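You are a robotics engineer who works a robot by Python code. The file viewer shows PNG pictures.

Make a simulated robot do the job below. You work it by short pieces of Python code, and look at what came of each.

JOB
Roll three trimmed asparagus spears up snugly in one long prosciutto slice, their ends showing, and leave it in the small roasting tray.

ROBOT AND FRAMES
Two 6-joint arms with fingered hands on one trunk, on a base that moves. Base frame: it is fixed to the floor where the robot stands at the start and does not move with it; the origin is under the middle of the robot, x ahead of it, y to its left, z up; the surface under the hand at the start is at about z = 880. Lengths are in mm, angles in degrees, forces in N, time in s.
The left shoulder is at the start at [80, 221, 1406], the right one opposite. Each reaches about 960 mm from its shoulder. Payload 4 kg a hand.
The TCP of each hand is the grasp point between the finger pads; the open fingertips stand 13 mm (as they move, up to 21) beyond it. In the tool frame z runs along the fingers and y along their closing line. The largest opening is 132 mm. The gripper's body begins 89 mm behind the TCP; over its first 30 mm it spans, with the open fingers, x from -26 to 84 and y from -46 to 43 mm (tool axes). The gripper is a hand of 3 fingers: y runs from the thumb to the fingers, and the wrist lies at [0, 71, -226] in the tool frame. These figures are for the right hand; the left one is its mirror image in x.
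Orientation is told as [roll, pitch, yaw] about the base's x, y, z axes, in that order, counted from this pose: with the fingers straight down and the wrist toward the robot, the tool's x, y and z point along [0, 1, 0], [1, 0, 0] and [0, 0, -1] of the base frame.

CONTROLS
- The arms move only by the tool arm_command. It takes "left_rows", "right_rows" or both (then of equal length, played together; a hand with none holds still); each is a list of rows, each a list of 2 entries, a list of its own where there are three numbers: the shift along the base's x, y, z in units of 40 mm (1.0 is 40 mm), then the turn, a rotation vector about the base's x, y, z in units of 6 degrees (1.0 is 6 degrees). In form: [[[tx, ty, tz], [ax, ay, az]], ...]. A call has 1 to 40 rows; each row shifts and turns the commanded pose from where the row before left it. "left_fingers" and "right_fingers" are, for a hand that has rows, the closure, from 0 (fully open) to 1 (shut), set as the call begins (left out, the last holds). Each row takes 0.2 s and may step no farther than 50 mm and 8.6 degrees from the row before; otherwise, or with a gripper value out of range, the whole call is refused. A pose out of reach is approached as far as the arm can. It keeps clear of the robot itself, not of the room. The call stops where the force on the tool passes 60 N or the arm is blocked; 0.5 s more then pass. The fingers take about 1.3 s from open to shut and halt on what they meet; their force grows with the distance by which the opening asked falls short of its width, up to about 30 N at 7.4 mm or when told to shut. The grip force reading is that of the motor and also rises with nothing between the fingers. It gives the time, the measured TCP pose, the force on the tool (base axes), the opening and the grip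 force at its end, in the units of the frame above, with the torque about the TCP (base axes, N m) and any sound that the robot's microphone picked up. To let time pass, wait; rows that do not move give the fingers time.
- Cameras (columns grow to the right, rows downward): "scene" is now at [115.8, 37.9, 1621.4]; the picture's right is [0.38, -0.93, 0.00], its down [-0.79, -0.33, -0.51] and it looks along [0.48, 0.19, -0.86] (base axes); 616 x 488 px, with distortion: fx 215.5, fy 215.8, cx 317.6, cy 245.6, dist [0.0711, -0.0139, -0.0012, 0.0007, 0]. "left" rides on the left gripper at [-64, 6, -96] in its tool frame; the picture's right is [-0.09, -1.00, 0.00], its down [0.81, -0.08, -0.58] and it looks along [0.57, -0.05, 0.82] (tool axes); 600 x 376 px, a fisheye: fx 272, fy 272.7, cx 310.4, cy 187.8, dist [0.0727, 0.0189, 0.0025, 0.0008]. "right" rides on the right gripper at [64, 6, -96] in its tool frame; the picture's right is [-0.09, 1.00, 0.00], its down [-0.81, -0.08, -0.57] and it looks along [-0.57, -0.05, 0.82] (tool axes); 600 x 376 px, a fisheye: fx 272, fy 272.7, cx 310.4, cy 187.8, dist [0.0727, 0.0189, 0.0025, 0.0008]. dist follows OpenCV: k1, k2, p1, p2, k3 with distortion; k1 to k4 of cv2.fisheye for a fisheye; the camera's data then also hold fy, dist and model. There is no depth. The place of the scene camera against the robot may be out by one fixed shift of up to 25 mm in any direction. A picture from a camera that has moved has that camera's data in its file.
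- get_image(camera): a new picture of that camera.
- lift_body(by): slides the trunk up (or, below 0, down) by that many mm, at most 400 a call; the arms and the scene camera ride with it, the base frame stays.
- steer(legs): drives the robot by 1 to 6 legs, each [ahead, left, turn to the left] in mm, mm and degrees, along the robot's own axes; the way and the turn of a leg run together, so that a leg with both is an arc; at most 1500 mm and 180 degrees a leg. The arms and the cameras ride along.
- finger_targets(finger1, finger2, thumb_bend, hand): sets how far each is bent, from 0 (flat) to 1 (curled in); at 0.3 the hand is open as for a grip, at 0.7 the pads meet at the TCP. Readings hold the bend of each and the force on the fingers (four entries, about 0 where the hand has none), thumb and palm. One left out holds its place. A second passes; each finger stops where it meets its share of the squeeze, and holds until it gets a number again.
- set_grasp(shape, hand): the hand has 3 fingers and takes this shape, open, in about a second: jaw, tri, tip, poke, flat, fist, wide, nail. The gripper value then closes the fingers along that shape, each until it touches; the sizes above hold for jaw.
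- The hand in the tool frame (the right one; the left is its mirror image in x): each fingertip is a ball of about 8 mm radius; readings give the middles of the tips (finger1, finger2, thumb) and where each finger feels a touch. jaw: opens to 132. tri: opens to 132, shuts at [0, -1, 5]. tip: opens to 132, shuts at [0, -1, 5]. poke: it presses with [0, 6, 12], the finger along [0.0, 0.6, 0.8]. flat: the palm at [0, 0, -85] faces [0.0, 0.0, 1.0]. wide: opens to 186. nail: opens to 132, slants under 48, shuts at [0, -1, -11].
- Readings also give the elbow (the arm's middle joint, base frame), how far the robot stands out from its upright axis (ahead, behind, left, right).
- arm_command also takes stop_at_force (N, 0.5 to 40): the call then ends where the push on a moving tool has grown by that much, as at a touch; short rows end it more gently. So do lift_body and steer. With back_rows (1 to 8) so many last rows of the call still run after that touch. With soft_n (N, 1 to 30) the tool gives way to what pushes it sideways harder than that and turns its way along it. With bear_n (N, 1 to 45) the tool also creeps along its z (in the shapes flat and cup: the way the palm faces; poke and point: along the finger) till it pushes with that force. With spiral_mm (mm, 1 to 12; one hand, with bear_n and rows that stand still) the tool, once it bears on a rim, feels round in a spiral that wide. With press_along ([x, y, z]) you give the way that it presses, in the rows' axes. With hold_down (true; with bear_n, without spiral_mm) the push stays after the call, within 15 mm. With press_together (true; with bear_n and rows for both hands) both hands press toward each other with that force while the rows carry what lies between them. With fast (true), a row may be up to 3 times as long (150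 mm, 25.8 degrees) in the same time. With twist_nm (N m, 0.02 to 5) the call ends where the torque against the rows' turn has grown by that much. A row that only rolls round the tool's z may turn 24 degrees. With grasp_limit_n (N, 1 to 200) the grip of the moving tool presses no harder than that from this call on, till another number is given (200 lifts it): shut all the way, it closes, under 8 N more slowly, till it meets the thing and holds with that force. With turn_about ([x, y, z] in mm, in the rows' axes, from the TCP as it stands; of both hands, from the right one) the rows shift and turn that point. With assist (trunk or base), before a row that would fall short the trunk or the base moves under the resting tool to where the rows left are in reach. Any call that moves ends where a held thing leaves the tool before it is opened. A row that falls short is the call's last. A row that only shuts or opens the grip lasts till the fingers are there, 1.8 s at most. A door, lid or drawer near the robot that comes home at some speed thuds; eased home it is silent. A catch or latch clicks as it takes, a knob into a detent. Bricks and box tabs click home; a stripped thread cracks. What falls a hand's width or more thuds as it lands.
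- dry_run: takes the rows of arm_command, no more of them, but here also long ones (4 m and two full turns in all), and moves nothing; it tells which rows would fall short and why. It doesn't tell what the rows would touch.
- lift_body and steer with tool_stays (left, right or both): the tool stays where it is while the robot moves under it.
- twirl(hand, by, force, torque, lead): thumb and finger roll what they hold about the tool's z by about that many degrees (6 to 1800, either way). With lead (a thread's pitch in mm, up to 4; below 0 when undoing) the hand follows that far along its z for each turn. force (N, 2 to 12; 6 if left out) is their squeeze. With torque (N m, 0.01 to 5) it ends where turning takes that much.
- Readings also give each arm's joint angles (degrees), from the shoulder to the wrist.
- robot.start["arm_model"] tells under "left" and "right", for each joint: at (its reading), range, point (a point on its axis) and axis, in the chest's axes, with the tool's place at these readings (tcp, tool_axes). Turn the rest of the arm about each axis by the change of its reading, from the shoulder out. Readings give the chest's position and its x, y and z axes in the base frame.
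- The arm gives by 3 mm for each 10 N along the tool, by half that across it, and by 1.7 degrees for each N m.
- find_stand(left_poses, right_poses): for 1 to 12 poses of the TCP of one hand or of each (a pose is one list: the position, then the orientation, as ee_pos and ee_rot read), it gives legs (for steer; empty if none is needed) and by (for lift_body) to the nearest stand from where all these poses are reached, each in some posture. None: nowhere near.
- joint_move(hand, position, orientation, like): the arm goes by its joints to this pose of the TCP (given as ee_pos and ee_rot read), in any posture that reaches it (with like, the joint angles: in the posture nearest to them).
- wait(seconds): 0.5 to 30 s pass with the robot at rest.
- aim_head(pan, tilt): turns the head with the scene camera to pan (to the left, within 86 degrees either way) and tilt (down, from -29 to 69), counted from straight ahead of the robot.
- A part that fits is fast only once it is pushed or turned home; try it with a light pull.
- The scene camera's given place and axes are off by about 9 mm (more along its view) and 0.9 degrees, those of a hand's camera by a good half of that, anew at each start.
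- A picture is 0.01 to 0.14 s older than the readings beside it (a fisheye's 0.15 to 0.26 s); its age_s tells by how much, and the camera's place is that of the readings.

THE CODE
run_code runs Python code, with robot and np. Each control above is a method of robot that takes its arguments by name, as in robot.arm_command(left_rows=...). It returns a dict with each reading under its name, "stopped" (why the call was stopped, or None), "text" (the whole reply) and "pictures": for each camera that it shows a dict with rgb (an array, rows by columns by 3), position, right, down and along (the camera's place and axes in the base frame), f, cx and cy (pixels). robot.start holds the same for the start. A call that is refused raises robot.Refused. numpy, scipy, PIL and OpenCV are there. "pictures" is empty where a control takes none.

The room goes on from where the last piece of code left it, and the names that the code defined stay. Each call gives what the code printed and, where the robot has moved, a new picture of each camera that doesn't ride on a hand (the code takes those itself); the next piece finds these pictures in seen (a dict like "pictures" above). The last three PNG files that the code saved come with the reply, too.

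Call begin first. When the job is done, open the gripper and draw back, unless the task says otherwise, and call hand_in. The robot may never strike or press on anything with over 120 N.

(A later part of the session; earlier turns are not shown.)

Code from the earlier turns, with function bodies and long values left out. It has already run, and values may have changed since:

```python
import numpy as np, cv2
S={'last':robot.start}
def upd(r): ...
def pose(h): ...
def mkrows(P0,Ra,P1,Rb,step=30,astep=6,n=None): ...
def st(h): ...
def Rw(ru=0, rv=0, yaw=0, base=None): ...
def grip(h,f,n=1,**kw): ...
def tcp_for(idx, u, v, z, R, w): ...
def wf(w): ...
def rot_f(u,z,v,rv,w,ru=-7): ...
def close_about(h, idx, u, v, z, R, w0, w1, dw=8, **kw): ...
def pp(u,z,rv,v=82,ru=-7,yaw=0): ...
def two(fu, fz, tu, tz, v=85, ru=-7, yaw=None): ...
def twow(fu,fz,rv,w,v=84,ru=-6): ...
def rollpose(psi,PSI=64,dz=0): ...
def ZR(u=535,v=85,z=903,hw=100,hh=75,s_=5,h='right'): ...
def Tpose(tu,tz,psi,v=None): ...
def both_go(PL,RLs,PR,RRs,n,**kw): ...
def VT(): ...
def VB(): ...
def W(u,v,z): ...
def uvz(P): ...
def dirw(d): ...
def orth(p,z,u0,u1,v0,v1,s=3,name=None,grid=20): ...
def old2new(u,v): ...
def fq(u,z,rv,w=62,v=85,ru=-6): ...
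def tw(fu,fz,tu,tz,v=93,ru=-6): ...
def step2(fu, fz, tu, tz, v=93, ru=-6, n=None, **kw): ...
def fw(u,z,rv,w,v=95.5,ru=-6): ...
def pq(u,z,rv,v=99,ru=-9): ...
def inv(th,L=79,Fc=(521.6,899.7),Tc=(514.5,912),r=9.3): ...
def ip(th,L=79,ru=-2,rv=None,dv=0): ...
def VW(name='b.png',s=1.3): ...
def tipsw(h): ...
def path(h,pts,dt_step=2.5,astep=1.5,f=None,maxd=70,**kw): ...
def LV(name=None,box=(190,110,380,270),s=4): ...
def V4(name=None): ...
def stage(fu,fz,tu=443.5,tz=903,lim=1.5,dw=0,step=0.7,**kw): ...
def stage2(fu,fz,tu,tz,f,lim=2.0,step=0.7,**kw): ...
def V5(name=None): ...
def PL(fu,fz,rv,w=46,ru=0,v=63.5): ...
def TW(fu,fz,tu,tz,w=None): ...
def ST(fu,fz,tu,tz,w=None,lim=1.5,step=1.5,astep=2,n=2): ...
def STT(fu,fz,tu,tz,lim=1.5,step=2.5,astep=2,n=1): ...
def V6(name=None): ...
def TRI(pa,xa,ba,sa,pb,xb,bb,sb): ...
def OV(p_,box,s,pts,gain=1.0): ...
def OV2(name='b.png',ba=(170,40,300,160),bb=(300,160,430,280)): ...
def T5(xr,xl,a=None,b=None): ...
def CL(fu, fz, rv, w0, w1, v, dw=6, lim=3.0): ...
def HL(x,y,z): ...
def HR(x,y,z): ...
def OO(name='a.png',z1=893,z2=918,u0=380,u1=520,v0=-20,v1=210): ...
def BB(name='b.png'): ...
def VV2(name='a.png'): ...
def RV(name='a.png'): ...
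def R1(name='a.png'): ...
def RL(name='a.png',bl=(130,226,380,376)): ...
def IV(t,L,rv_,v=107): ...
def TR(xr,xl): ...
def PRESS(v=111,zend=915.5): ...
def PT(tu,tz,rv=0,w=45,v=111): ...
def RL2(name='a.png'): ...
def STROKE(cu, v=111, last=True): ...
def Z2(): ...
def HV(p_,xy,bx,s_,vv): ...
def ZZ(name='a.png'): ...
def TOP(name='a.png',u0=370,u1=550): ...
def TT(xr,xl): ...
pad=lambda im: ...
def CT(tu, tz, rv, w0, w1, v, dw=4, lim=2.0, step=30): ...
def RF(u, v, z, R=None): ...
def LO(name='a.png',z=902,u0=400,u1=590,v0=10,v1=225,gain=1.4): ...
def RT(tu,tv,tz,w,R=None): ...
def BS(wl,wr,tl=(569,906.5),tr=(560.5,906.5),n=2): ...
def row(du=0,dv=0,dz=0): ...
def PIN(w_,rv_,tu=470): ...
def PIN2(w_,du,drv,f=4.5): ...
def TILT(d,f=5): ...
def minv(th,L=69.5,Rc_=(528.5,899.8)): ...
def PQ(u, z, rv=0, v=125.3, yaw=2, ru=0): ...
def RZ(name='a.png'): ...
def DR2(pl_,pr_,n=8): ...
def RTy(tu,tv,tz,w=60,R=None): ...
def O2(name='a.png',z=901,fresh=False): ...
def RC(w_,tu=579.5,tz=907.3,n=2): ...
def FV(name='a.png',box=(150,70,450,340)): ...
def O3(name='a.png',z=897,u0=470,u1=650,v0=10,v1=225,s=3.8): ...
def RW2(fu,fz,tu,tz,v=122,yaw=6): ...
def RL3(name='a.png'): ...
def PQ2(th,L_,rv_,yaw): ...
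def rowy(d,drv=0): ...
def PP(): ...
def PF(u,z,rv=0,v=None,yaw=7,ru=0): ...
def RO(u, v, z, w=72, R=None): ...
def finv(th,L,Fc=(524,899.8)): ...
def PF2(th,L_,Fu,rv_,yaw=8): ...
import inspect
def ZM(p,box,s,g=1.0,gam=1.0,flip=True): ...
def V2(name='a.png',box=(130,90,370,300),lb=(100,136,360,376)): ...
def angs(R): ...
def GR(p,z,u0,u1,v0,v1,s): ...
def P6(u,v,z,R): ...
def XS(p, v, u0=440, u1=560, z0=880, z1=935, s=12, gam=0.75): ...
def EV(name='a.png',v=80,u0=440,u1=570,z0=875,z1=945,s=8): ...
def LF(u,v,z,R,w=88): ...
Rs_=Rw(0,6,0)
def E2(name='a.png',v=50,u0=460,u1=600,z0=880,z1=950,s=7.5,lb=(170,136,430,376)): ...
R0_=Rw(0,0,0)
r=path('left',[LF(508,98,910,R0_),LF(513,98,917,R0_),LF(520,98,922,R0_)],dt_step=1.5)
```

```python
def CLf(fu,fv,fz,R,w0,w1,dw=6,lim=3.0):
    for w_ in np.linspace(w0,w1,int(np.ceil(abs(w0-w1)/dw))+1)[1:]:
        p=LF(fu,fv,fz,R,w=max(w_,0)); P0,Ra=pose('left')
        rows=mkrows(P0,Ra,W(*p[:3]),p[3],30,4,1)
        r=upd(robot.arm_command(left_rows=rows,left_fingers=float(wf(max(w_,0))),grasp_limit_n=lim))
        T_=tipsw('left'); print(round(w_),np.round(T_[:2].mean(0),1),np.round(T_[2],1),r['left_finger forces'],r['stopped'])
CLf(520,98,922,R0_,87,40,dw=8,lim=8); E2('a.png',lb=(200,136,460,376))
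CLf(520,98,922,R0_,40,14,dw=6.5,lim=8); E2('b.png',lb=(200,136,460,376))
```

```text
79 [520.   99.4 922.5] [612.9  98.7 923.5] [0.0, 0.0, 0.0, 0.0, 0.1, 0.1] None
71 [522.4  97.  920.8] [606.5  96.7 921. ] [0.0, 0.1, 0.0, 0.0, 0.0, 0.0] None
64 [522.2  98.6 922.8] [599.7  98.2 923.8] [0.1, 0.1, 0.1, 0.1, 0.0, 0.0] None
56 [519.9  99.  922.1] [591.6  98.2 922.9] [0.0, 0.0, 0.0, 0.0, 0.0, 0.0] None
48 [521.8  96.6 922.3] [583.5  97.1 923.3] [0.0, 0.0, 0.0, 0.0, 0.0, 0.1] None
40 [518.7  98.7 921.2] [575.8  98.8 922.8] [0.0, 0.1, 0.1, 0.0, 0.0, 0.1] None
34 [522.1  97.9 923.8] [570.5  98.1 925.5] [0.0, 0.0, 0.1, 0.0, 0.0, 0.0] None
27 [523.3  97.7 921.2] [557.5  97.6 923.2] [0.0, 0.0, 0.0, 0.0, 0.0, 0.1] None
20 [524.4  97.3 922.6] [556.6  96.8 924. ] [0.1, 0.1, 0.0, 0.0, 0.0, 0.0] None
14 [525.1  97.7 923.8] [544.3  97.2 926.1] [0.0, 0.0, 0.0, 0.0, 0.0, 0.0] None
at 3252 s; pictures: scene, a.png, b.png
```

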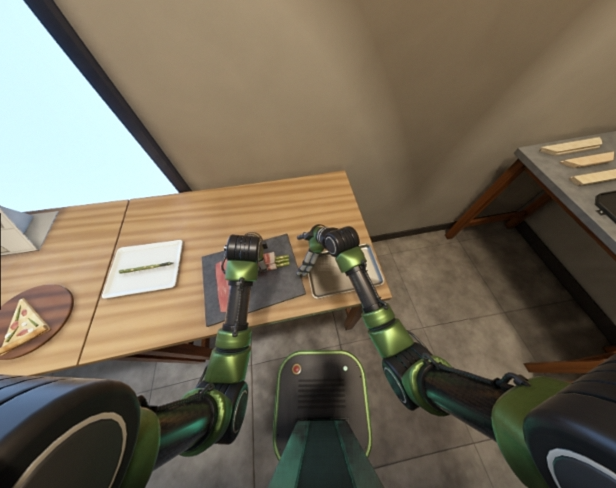

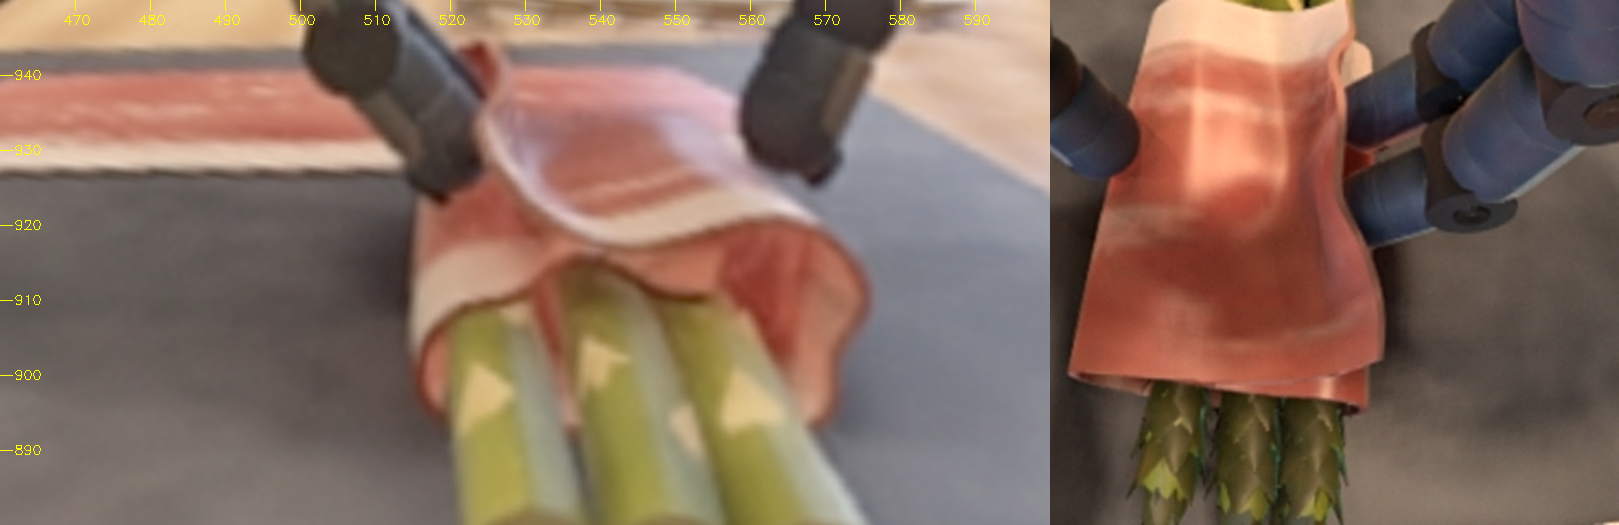

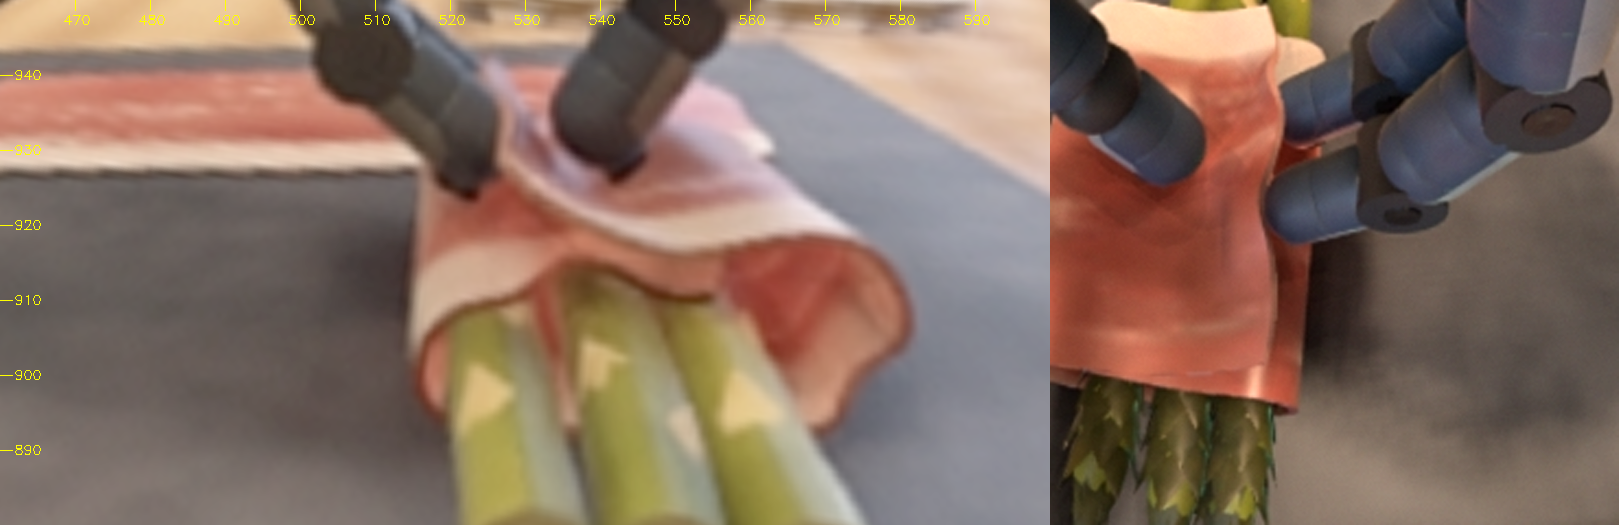

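```python
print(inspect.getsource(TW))
def CG(fu,fz,tu,tz,v=97,yaw=0):
    # pose and opening that put the finger balls at (fu,fz) and the thumb ball at (tu,tz)
    d=np.hypot(tu-fu,tz-fz); w_=d-17.5; rv_=-np.degrees(np.arctan2(tz-fz-0.8,tu-fu))
    R=Rw(0,rv_,yaw); c=W((fu+tu)/2,v,(fz+tz)/2)-R@np.array([0,-0.5,4.6])
    return (*uvz(c),R),w_
def CGo(fu,fz,tu,tz,v=97,yaw=0,lim=2.0,nsub=None,n=1,step=2.5):
    T_=tipsw('left'); a0=np.array([*T_[:2].mean(0)[[0,2]],*T_[2][[0,2]]]); a1=np.array([fu,fz,tu,tz],float)
    w0=S['last']['left_width']; w1=CG(*a1)[1]
    k=nsub or max(1,int(np.ceil(abs(w1-w0)/7)))
    for t in np.linspace(0,1,k+1)[1:]:
        p,w_=CG(*(a0+t*(a1-a0)),v=v,yaw=yaw); P0,Ra=pose('left')
        rows=mkrows(P0,Ra,W(*p[:3]),p[3],step,3,1)+[[[0,0,0],[0,0,0]]]*(n if t==1 else 0)
        r=upd(robot.arm_command(left_rows=rows[:40],left_fingers=float(wf(max(w_,0))),grasp_limit_n=lim))
        if r['stopped']: print(r['stopped'])
    T_=tipsw('left'); print('F',np.round(T_[:2].mean(0),1),'T',np.round(T_[2],1),'w',r['left_width'],r['left_finger forces'],r['left_ft_force'])
CGo(521,922,560,934)
CGo(510,918,596,930)
CGo(507,905,598,906)
E2('a.png',lb=(200,136,460,376),u0=470,u1=610)
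```

```text
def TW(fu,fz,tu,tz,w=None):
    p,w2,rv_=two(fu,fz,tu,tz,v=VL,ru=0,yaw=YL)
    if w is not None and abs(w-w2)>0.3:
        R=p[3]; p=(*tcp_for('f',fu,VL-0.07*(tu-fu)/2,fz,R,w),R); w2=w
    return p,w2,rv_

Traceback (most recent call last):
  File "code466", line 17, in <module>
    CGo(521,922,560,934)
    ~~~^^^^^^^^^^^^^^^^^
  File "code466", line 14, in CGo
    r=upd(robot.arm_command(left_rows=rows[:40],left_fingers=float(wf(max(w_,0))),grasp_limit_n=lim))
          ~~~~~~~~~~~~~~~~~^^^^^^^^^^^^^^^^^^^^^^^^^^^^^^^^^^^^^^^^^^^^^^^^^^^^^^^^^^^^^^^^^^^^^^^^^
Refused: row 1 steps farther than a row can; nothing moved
at 3252 s; pictures: scene
```

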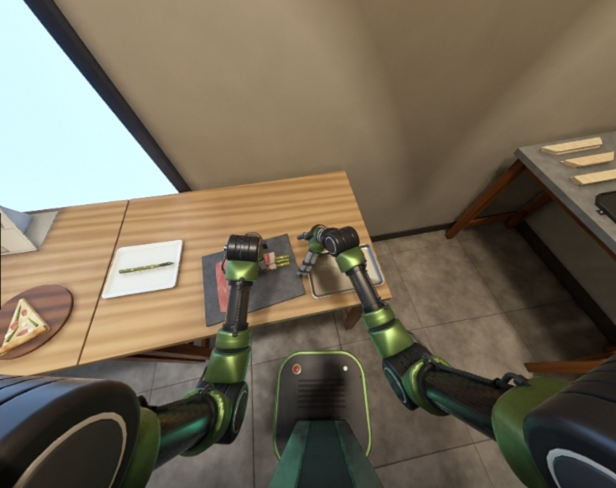

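```python
r=upd(robot.wait(seconds=0.5)); st('left'); E2('a.png',lb=(200,136,460,376),u0=470,u1=610)
```

```text
left uvz [535.3  97.9 927.3] rot [0.1, -0.5, -169.2] F [ 0.1 -0.2  1. ] w 13.8 gf 0.1 ff [0.1, 0.0, 0.0, 0.0, 0.0, 0.0] 
   tips [[520.7, 110.0, 922.2], [521.6, 86.3, 922.1], [550.8, 98.0, 923.1]] q [-4, -7, 0, 118, -11, -73, -163]
at 3253 s; pictures: scene, a.png
```

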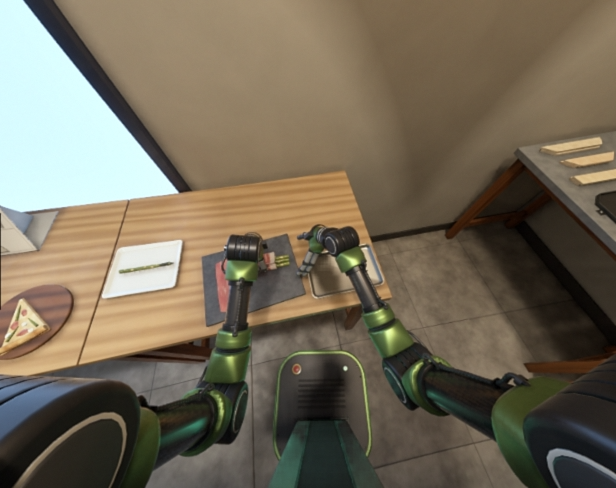

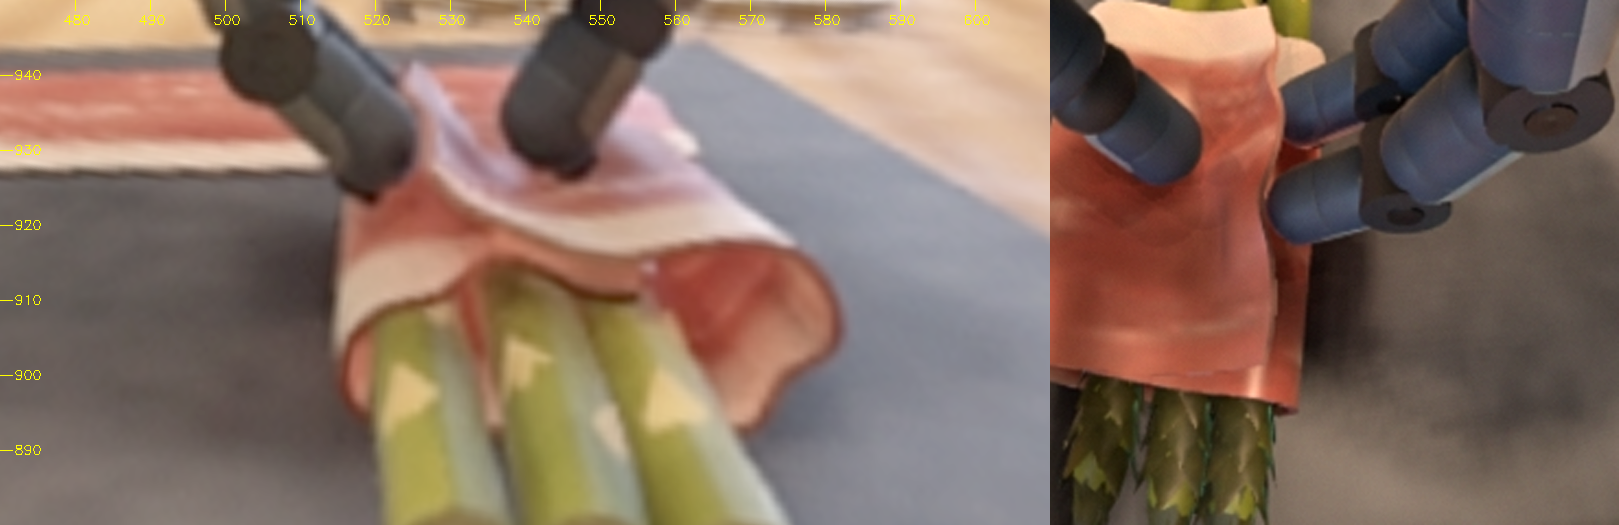

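```python
def CGo(fu,fz,tu,tz,v=97,yaw=0,lim=8.0,nsub=None,n=2,step=2.5):
    T_=tipsw('left'); a0=np.array([*T_[:2].mean(0)[[0,2]],*T_[2][[0,2]]]); a1=np.array([fu,fz,tu,tz],float)
    w0=S['last']['left_width']; w1=CG(*a1)[1]
    k=nsub or max(1,int(np.ceil(abs(w1-w0)/7)))
    for t in np.linspace(0,1,k+1)[1:]:
        p,w_=CG(*(a0+t*(a1-a0)),v=v,yaw=yaw); P0,Ra=pose('left')
        rows=mkrows(P0,Ra,W(*p[:3]),p[3],step,3)+[[[0,0,0],[0,0,0]]]*(n if t==1 else 0)
        r=upd(robot.arm_command(left_rows=rows[:40],left_fingers=float(wf(max(w_,0))),grasp_limit_n=lim))
        if r['stopped']: print(r['stopped'])
    T_=tipsw('left'); print('F',np.round(T_[:2].mean(0),1),'T',np.round(T_[2],1),'w',r['left_width'],r['left_finger forces'],r['left_ft_force'])
CGo(514,925,550,933)
CGo(508,922,598,932)
CGo(506,905,598,906)
E2('a.png',lb=(200,136,460,376),u0=470,u1=610)
```

```text
F [515.4  97.2 924.7] T [550.3  97.5 932.6] w 19.6 [0.1, 0.0, 0.0, 0.0, 0.0, 0.0] [0.0, -0.8, 0.3]
F [509.   95.6 920.6] T [598.4  95.3 930.6] w 73.2 [0.0, 0.0, 0.1, 0.0, 0.1, 0.1] [-0.6, 0.0, 0.2]
F [506.5  99.  904.5] T [597.5  98.3 905.6] w 74.5 [0.1, 0.0, 0.1, 0.1, 0.0, 0.1] [0.3, -0.4, -0.7]
at 3264 s; pictures: scene, a.png
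```

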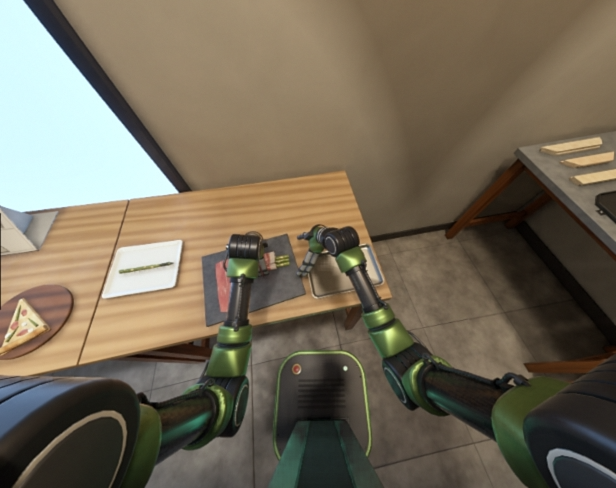

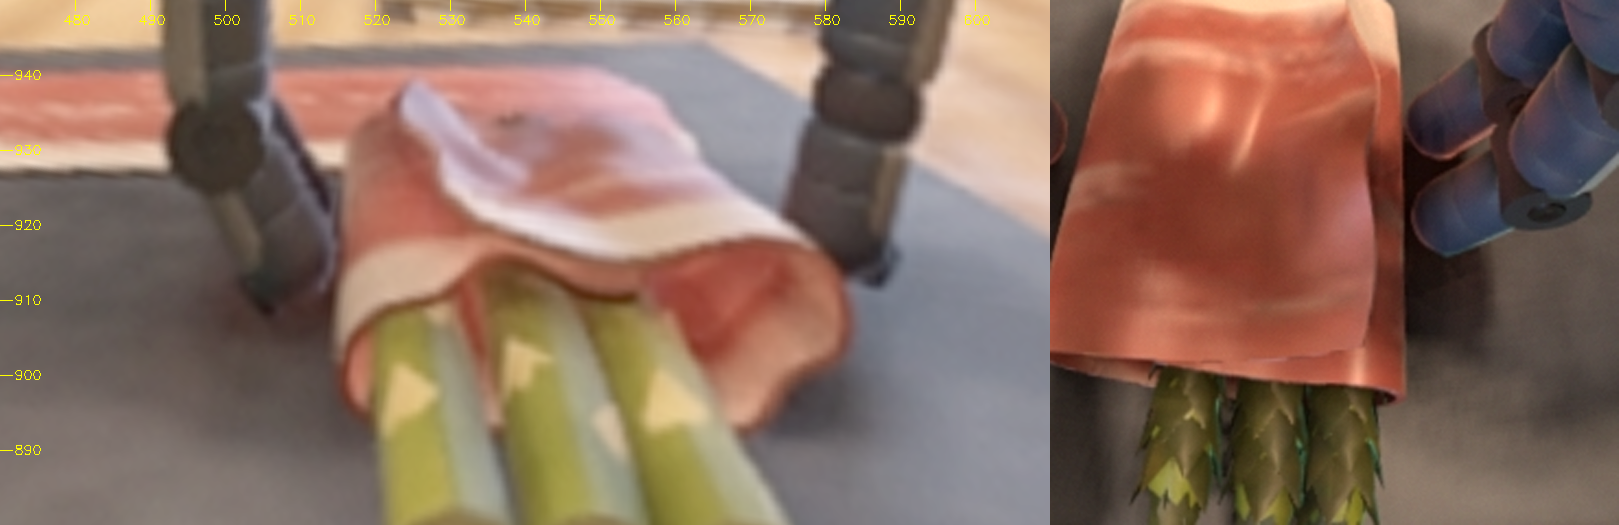

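```python
CGo(509,904,589,906,step=1.5)
CGo(509.5,904,580,912,step=1.2,nsub=2)
E2('a.png',lb=(200,136,460,376),u0=470,u1=610)
CGo(510,904,572,917,step=1.2,nsub=2)
E2('b.png',lb=(200,136,460,376),u0=470,u1=610)
```

```text
F [517.2  98.3 905.8] T [581.4  98.6 907.5] w 47.5 [0.1, 0.0, 0.1, 0.0, 0.0, 0.0] [-0.3, 0.2, 0.5]
F [510.5  96.7 904.2] T [579.2  97.5 912.5] w 52.1 [0.0, 0.0, 0.0, 0.1, 0.1, 0.0] [-0.2, -0.7, -0.1]
F [508.9  98.6 904. ] T [570.4  98.3 916.7] w 45.7 [0.1, 0.0, 0.0, 0.1, 0.0, 0.0] [-0.1, 0.0, 0.2]
at 3272 s; pictures: scene, a.png, b.png
```

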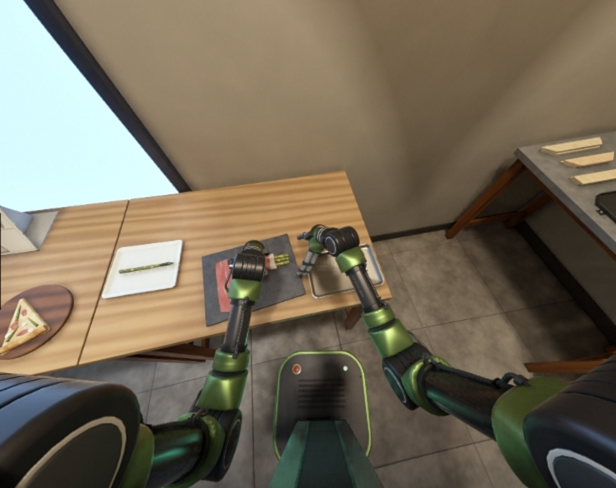

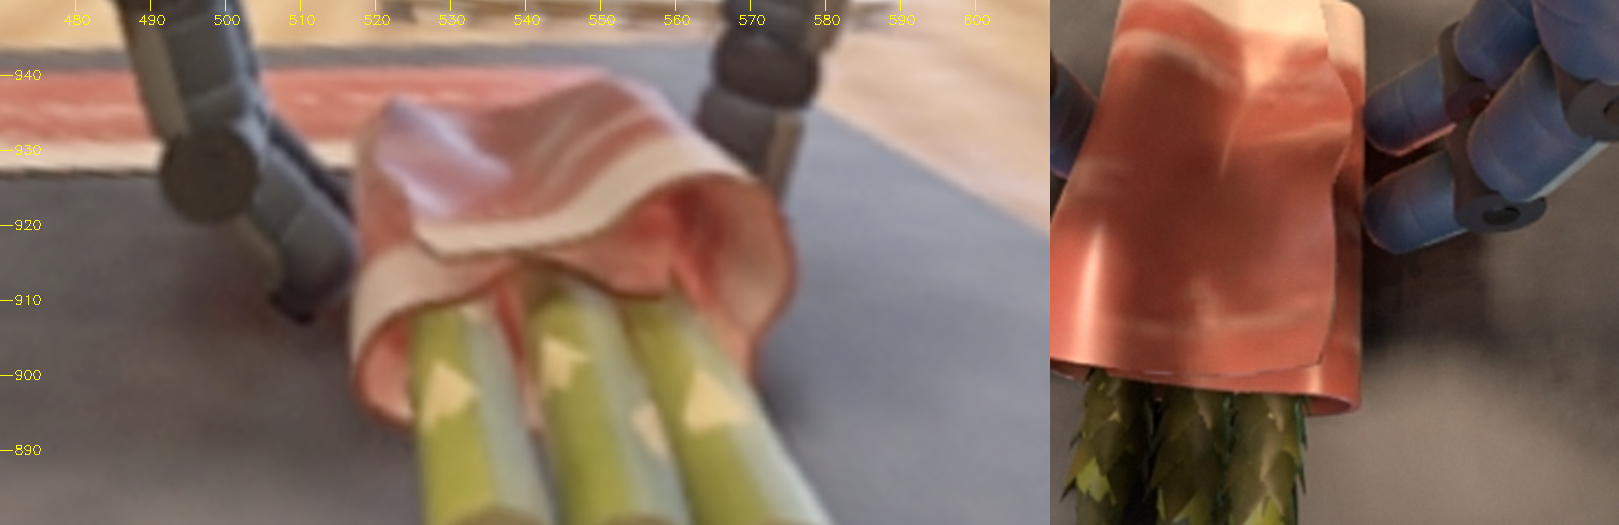

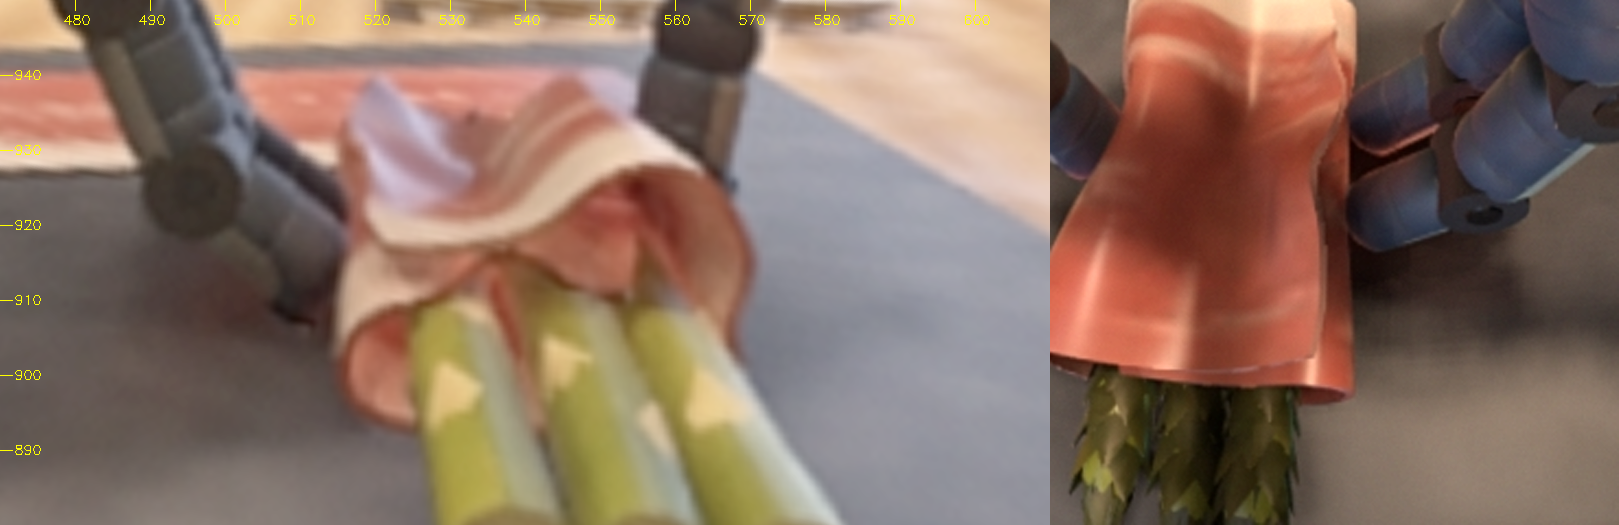

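```python
p,w_=CG(516,904,576,922); print(w_)
r=path('left',[p],dt_step=1.0,astep=1.0)
E2('a.png',lb=(200,136,460,376),u0=470,u1=610)
CGo(516.5,904,564,922,step=1.2,nsub=2,lim=2.0)
E2('b.png',lb=(200,136,460,376),u0=470,u1=610)
```

```text
45.1418390534633
left uvz [542.4  97.5 917.5] rot [-0.1, 15.9, -169.5] F [-0.3  0.9  0.7] w 46.1 gf 0.0 ff [0.0, 0.0, 0.1, 0.0, 0.1, 0.1] 
   tips [[513.7, 108.7, 904.8], [513.7, 85.9, 903.9], [573.9, 97.3, 922.2]] q [-8, -15, 0, 119, -22, -51, -154] 
F [513.4  98.4 904.1] T [563.6  98.3 924.3] w 38.6 [0.1, 0.0, 0.0, 0.0, 0.0, 0.0] [0.3, -0.2, -0.4]
at 3277 s; pictures: scene, a.png, b.png
```

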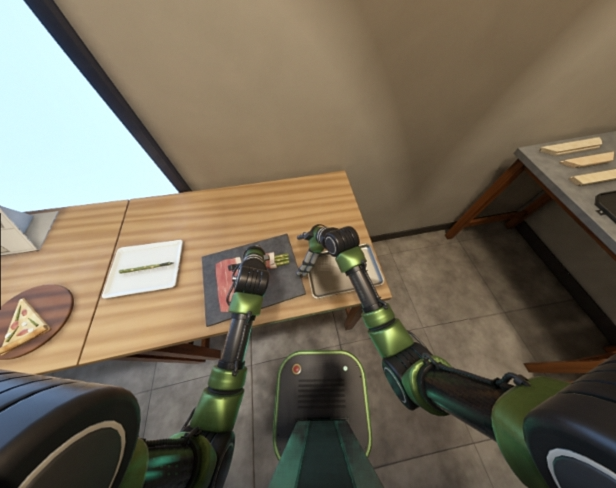

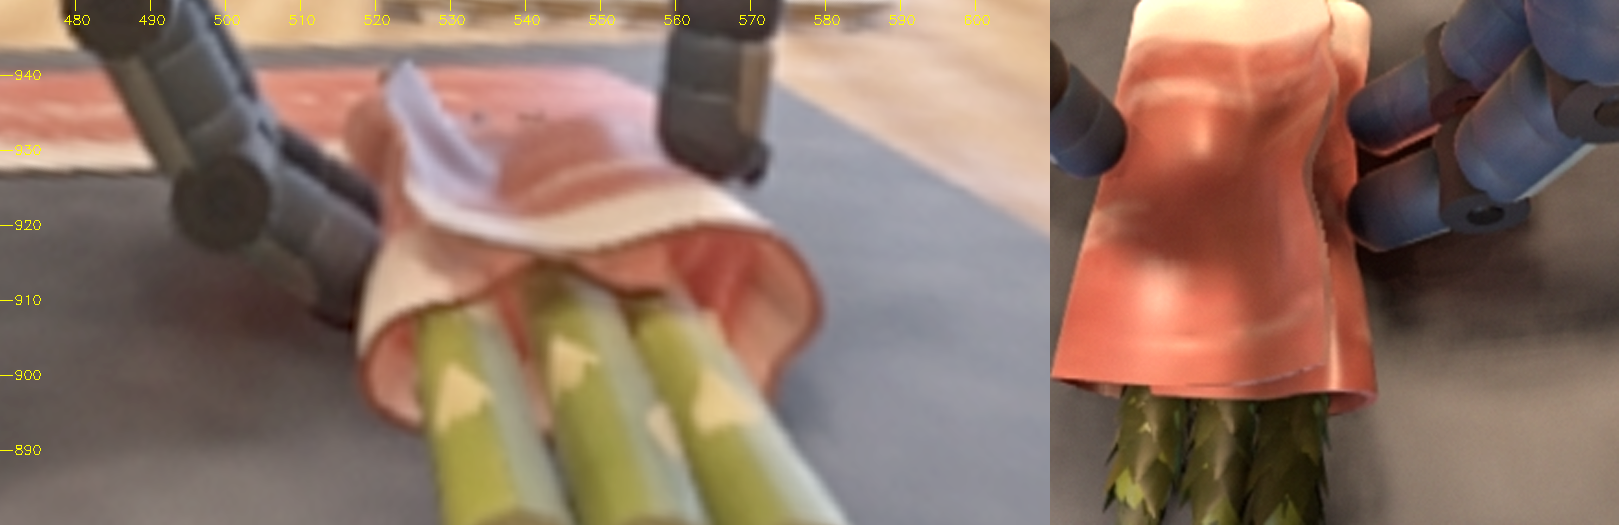

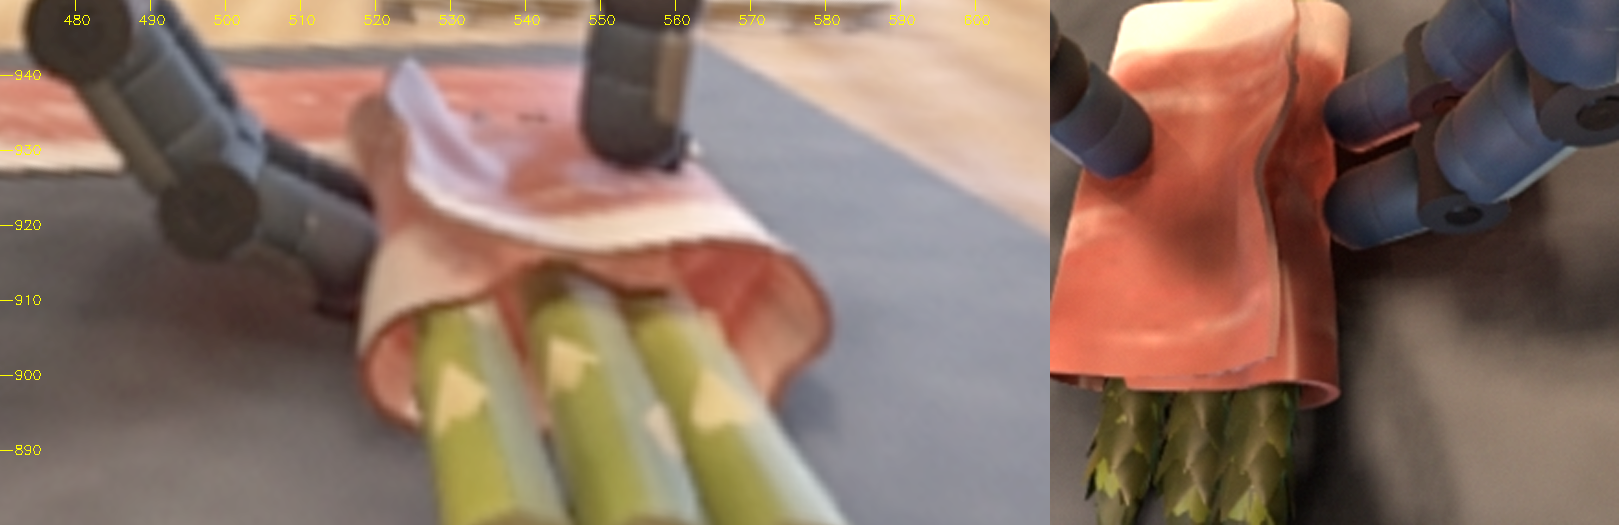

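```python
p,w_=CG(503,908,553,931,v=100); r=path('left',[p],dt_step=2,astep=1.5)
p,w_=CG(491,922,546,930,v=100); r=path('left',[p],dt_step=2,astep=1.5); print(w_)
p,w_=CG(490,921.5,546,920,v=100); r=path('left',[p],dt_step=1,astep=1,stop_at_force=2); print(r['stopped'])
E2('a.png',lb=(200,136,460,376),u0=470,u1=610)
```

```text
left uvz [530.4  98.8 919.4] rot [0.2, 22.2, -169.4] F [-0.5  0.3 -1. ] w 33.2 gf 0.1 ff [0.0, 0.0, 0.0, 0.0, 0.1, 0.0] 
   tips [[508.9, 110.0, 904.5], [509.7, 86.5, 904.4], [556.2, 98.4, 925.9]] q [-10, -21, 0, 121, -30, -44, -146] STOP stopped in row 6 (left hand): the held thing left the tool; the commanded pose is now the measured one
left uvz [517.5 100.5 930.2] rot [0.1, 7.6, -169.3] F [0.  0.2 0. ] w 33.0 gf 0.0 ff [0.0, 0.0, 0.1, 0.1, 0.1, 0.0] 
   tips [[492.9, 111.7, 921.3], [493.7, 88.2, 920.9], [544.1, 100.2, 929.9]] q [-7, -14, 0, 123, -16, -64, -159] 
38.07877292636101
left uvz [517.   99.8 926.5] rot [-0.4, -2.3, -169.4] F [ 0.1 -0.3 -0.6] w 33.0 gf 0.0 ff [0.0, 0.0, 0.0, 0.1, 0.0, 0.0] 
   tips [[491.3, 111.1, 922.0], [492.0, 87.6, 921.3], [543.3, 99.5, 921.6]] q [-5, -8, 0, 119, -11, -75, -163] 
None
at 3284 s; pictures: scene, a.png
```

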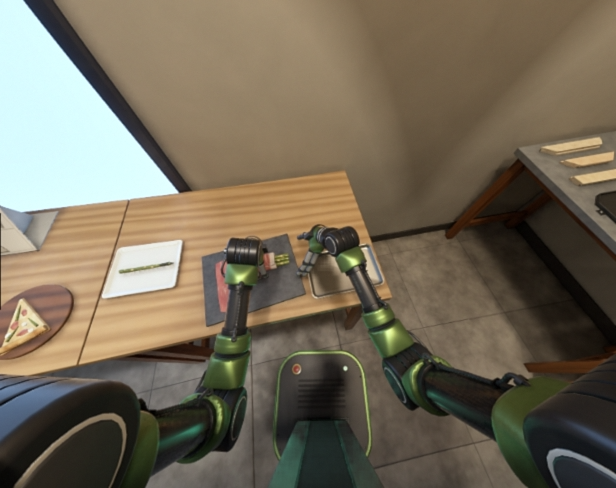

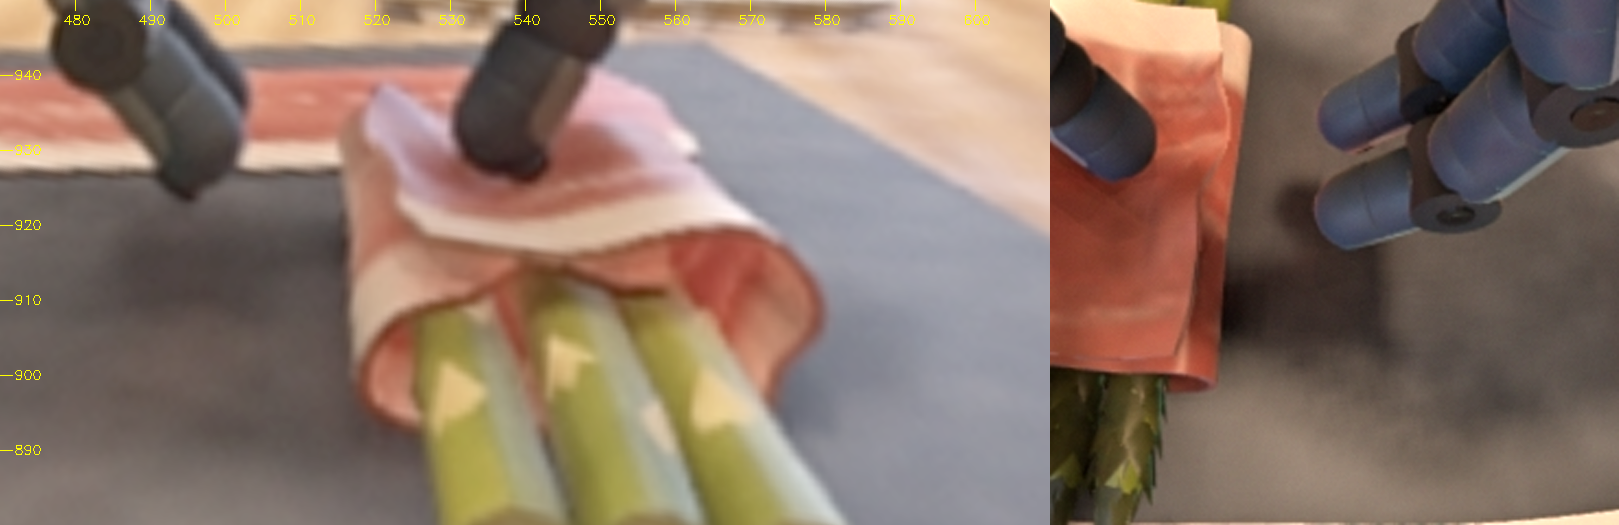

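```python
c=uvz(pose('left')[0]); Rc=pose('left')[1]
r=path('left',[(c[0]+2,c[1],c[2]+6,Rc),(c[0]+7.5,c[1],c[2]+6,Rc)],dt_step=2)
r=path('left',[(c[0]+7.5,c[1],c[2]-6,Rc)],dt_step=0.8,stop_at_force=2); print(r['stopped'])
E2('a.png',lb=(200,136,460,376),u0=470,u1=610)
```

```text
left uvz [524.5  99.2 933.1] rot [-0.4, -2.4, -169.4] F [-1.   0.7 -0.4] w 33.0 gf 0.1 ff [0.0, 0.1, 0.1, 0.0, 0.0, 0.1] 
   tips [[498.7, 110.5, 928.7], [499.4, 87.0, 928.0], [550.7, 98.9, 928.2]] q [-4, -7, 0, 119, -11, -76, -164] 
left uvz [525.4  99.7 926. ] rot [-0.4, -2.3, -169.4] F [ 0.7 -0.4  0.8] w 33.6 gf 0.1 ff [0.0, 0.0, 0.1, 0.0, 0.1, 0.1] 
   tips [[499.6, 111.0, 921.5], [500.3, 87.5, 920.8], [551.6, 99.4, 921.1]] q [-4, -7, 0, 118, -11, -75, -164] STOP stopped in row 12 (left hand): the force on the tool changed by as much as was asked; the commanded pose now lies on the row's line, as far along as the tool got
stopped in row 12 (left hand): the force on the tool changed by as much as was asked; the commanded pose now lies on the row's line, as far along as the tool got
at 3290 s; pictures: scene, a.png
```

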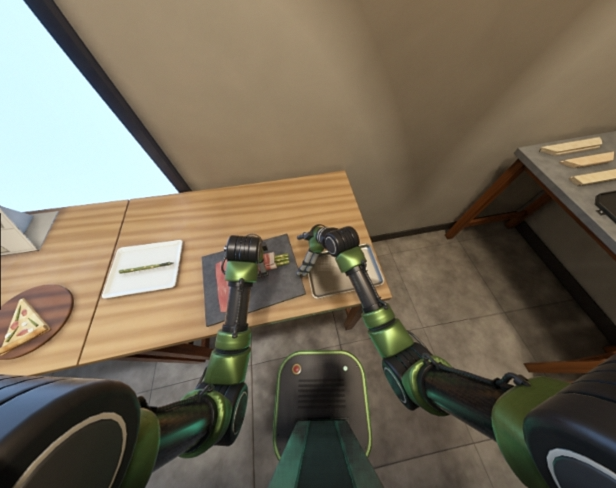

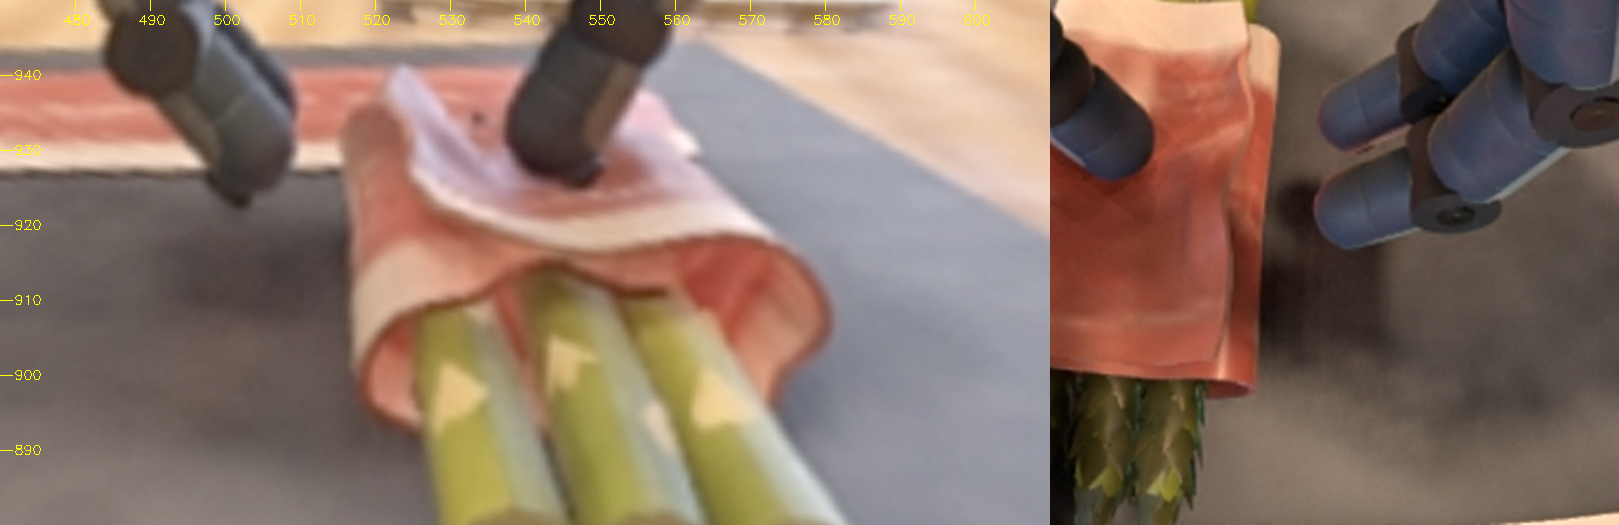

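```python
def CTf(tu,tv,tz,R,w0,w1,dw=6,lim=2.0):
    for w_ in np.linspace(w0,w1,int(np.ceil(abs(w0-w1)/dw))+1)[1:]:
        p=(*tcp_for(2,tu,tv,tz,R,max(w_,0)),R); P0,Ra=pose('left')
        rows=mkrows(P0,Ra,W(*p[:3]),p[3],30,4,1)+[[[0,0,0],[0,0,0]]]
        r=upd(robot.arm_command(left_rows=rows,left_fingers=float(wf(max(w_,0))),grasp_limit_n=lim))
        T_=tipsw('left'); print(round(w_),r['left_width'],np.round(T_[:2].mean(0),1),np.round(T_[2],1),r['left_finger forces'],r['left_ft_force'],r['stopped'])
Rp=Rw(0,0,0)
CTf(551.5,100,920.3,Rp,33.6,12,dw=5.5)
E2('a.png',lb=(200,136,460,376),u0=470,u1=610)
```

```text
28 28.9 [505.3  99.8 919.6] [550.5  98.7 920.8] [0.0, 0.0, 0.0, 0.0, 0.0, 0.0] [-0.2, -0.3, 1.4] None
23 24.6 [511.8 100.4 918.3] [552.2 100.7 920.8] [0.0, 0.0, 0.1, 0.0, 0.1, 0.1] [0.8, -1.3, 3.2] None
17 20.8 [516.8 101.2 920.4] [551.1 101.2 921.9] [0.0, 0.0, 0.0, 0.0, 0.1, 0.0] [-0.3, -0.2, 0.6] None
12 13.0 [522.4  99.  919.7] [549.5  99.2 921.2] [0.0, 0.0, 0.0, 0.0, 0.0, 0.0] [0.2, 1.3, 2.5] None
at 3295 s; pictures: scene, a.png
```

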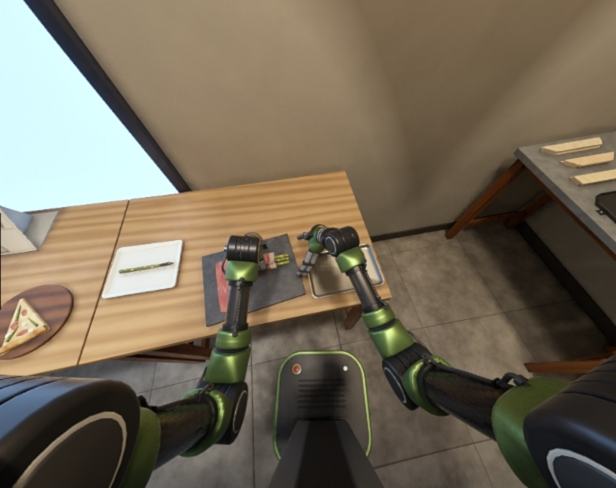

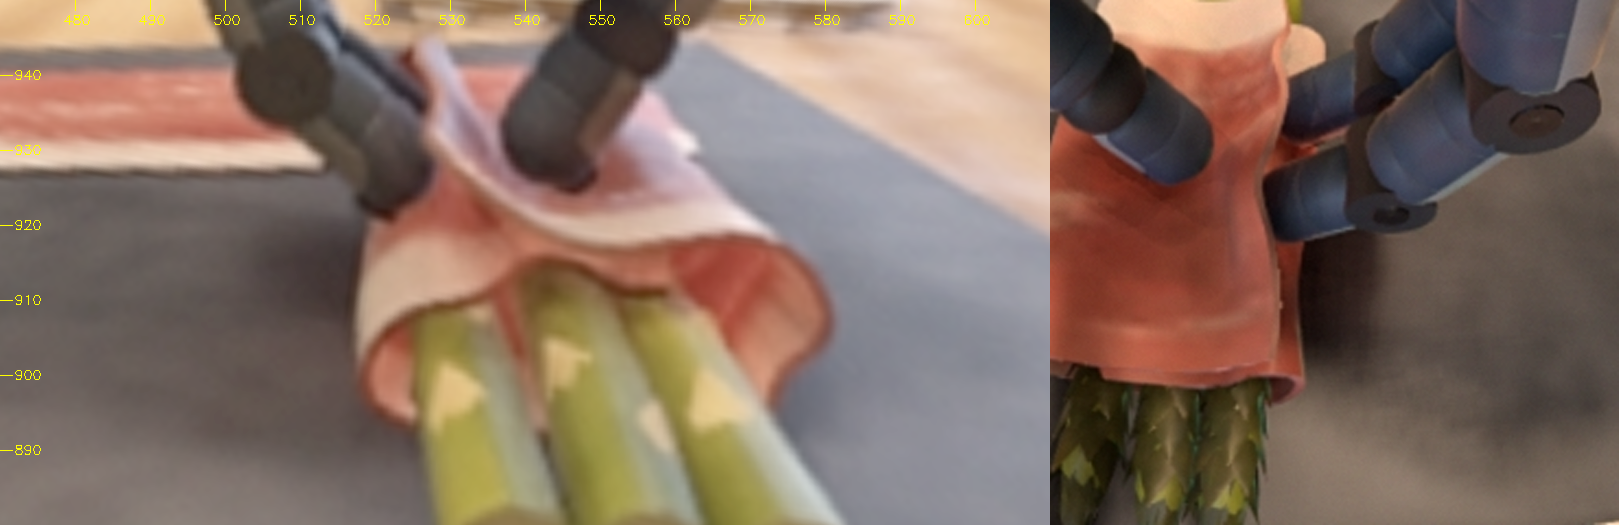

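```python
CTf(551.5,100,920.6,Rp,13,0,dw=4.5)
r=grip('left',1.0,n=3,grasp_limit_n=8); st('left')
E2('a.png',lb=(200,136,460,376),u0=470,u1=610)
c=uvz(pose('left')[0])
r=path('left',[(c[0]+6,c[1],c[2]+18,Rp)],dt_step=1.5); print(r['stopped'],PP())
E2('b.png',lb=(200,136,460,376),u0=470,u1=610,z1=960,s=6.6)
```

```text
9 12.6 [526.1  98.8 918.3] [552.   98.7 919.9] [0.0, 0.0, 0.1, 0.0, 0.0, 0.1] [1.6, -0.6, 2.6] None
4 12.2 [529.2 101.8 918.9] [555.2 101.8 920.3] [0.0, 0.0, 0.0, 0.0, 0.0, 0.0] [-0.3, -0.5, 1.7] None
0 12.2 [529.9 100.7 920. ] [555.8 100.4 921.6] [0.0, 0.0, 0.0, 0.0, 0.0, 0.0] [0.9, 1.2, 0.6] None
left uvz [542.7 100.1 924.7] rot [0.2, 0.2, -169.9] F [-0.8  0.4  0.5] w 6.8 gf 8.6 ff [0.0, 0.0, 0.0, 0.0, 0.0, 0.0] 
   tips [[536.3, 111.7, 920.7], [533.7, 88.0, 920.9], [550.0, 99.8, 923.7]] q [-4, -6, 0, 116, -11, -71, -164] 
left uvz [551.5 100.4 942.3] rot [0.2, 0.1, -169.3] F [0.1 0.5 1. ] w 6.0 gf 7.7 ff [0.0, 0.0, 0.0, 0.1, 0.0, 0.1] 
   tips [[544.3, 111.7, 938.5], [543.4, 89.3, 939.4], [557.4, 100.4, 941.6]] q [-3, -4, 0, 118, -10, -74, -165] 
None [549.  100.4 938. ]
at 3302 s; pictures: scene, a.png, b.png
```

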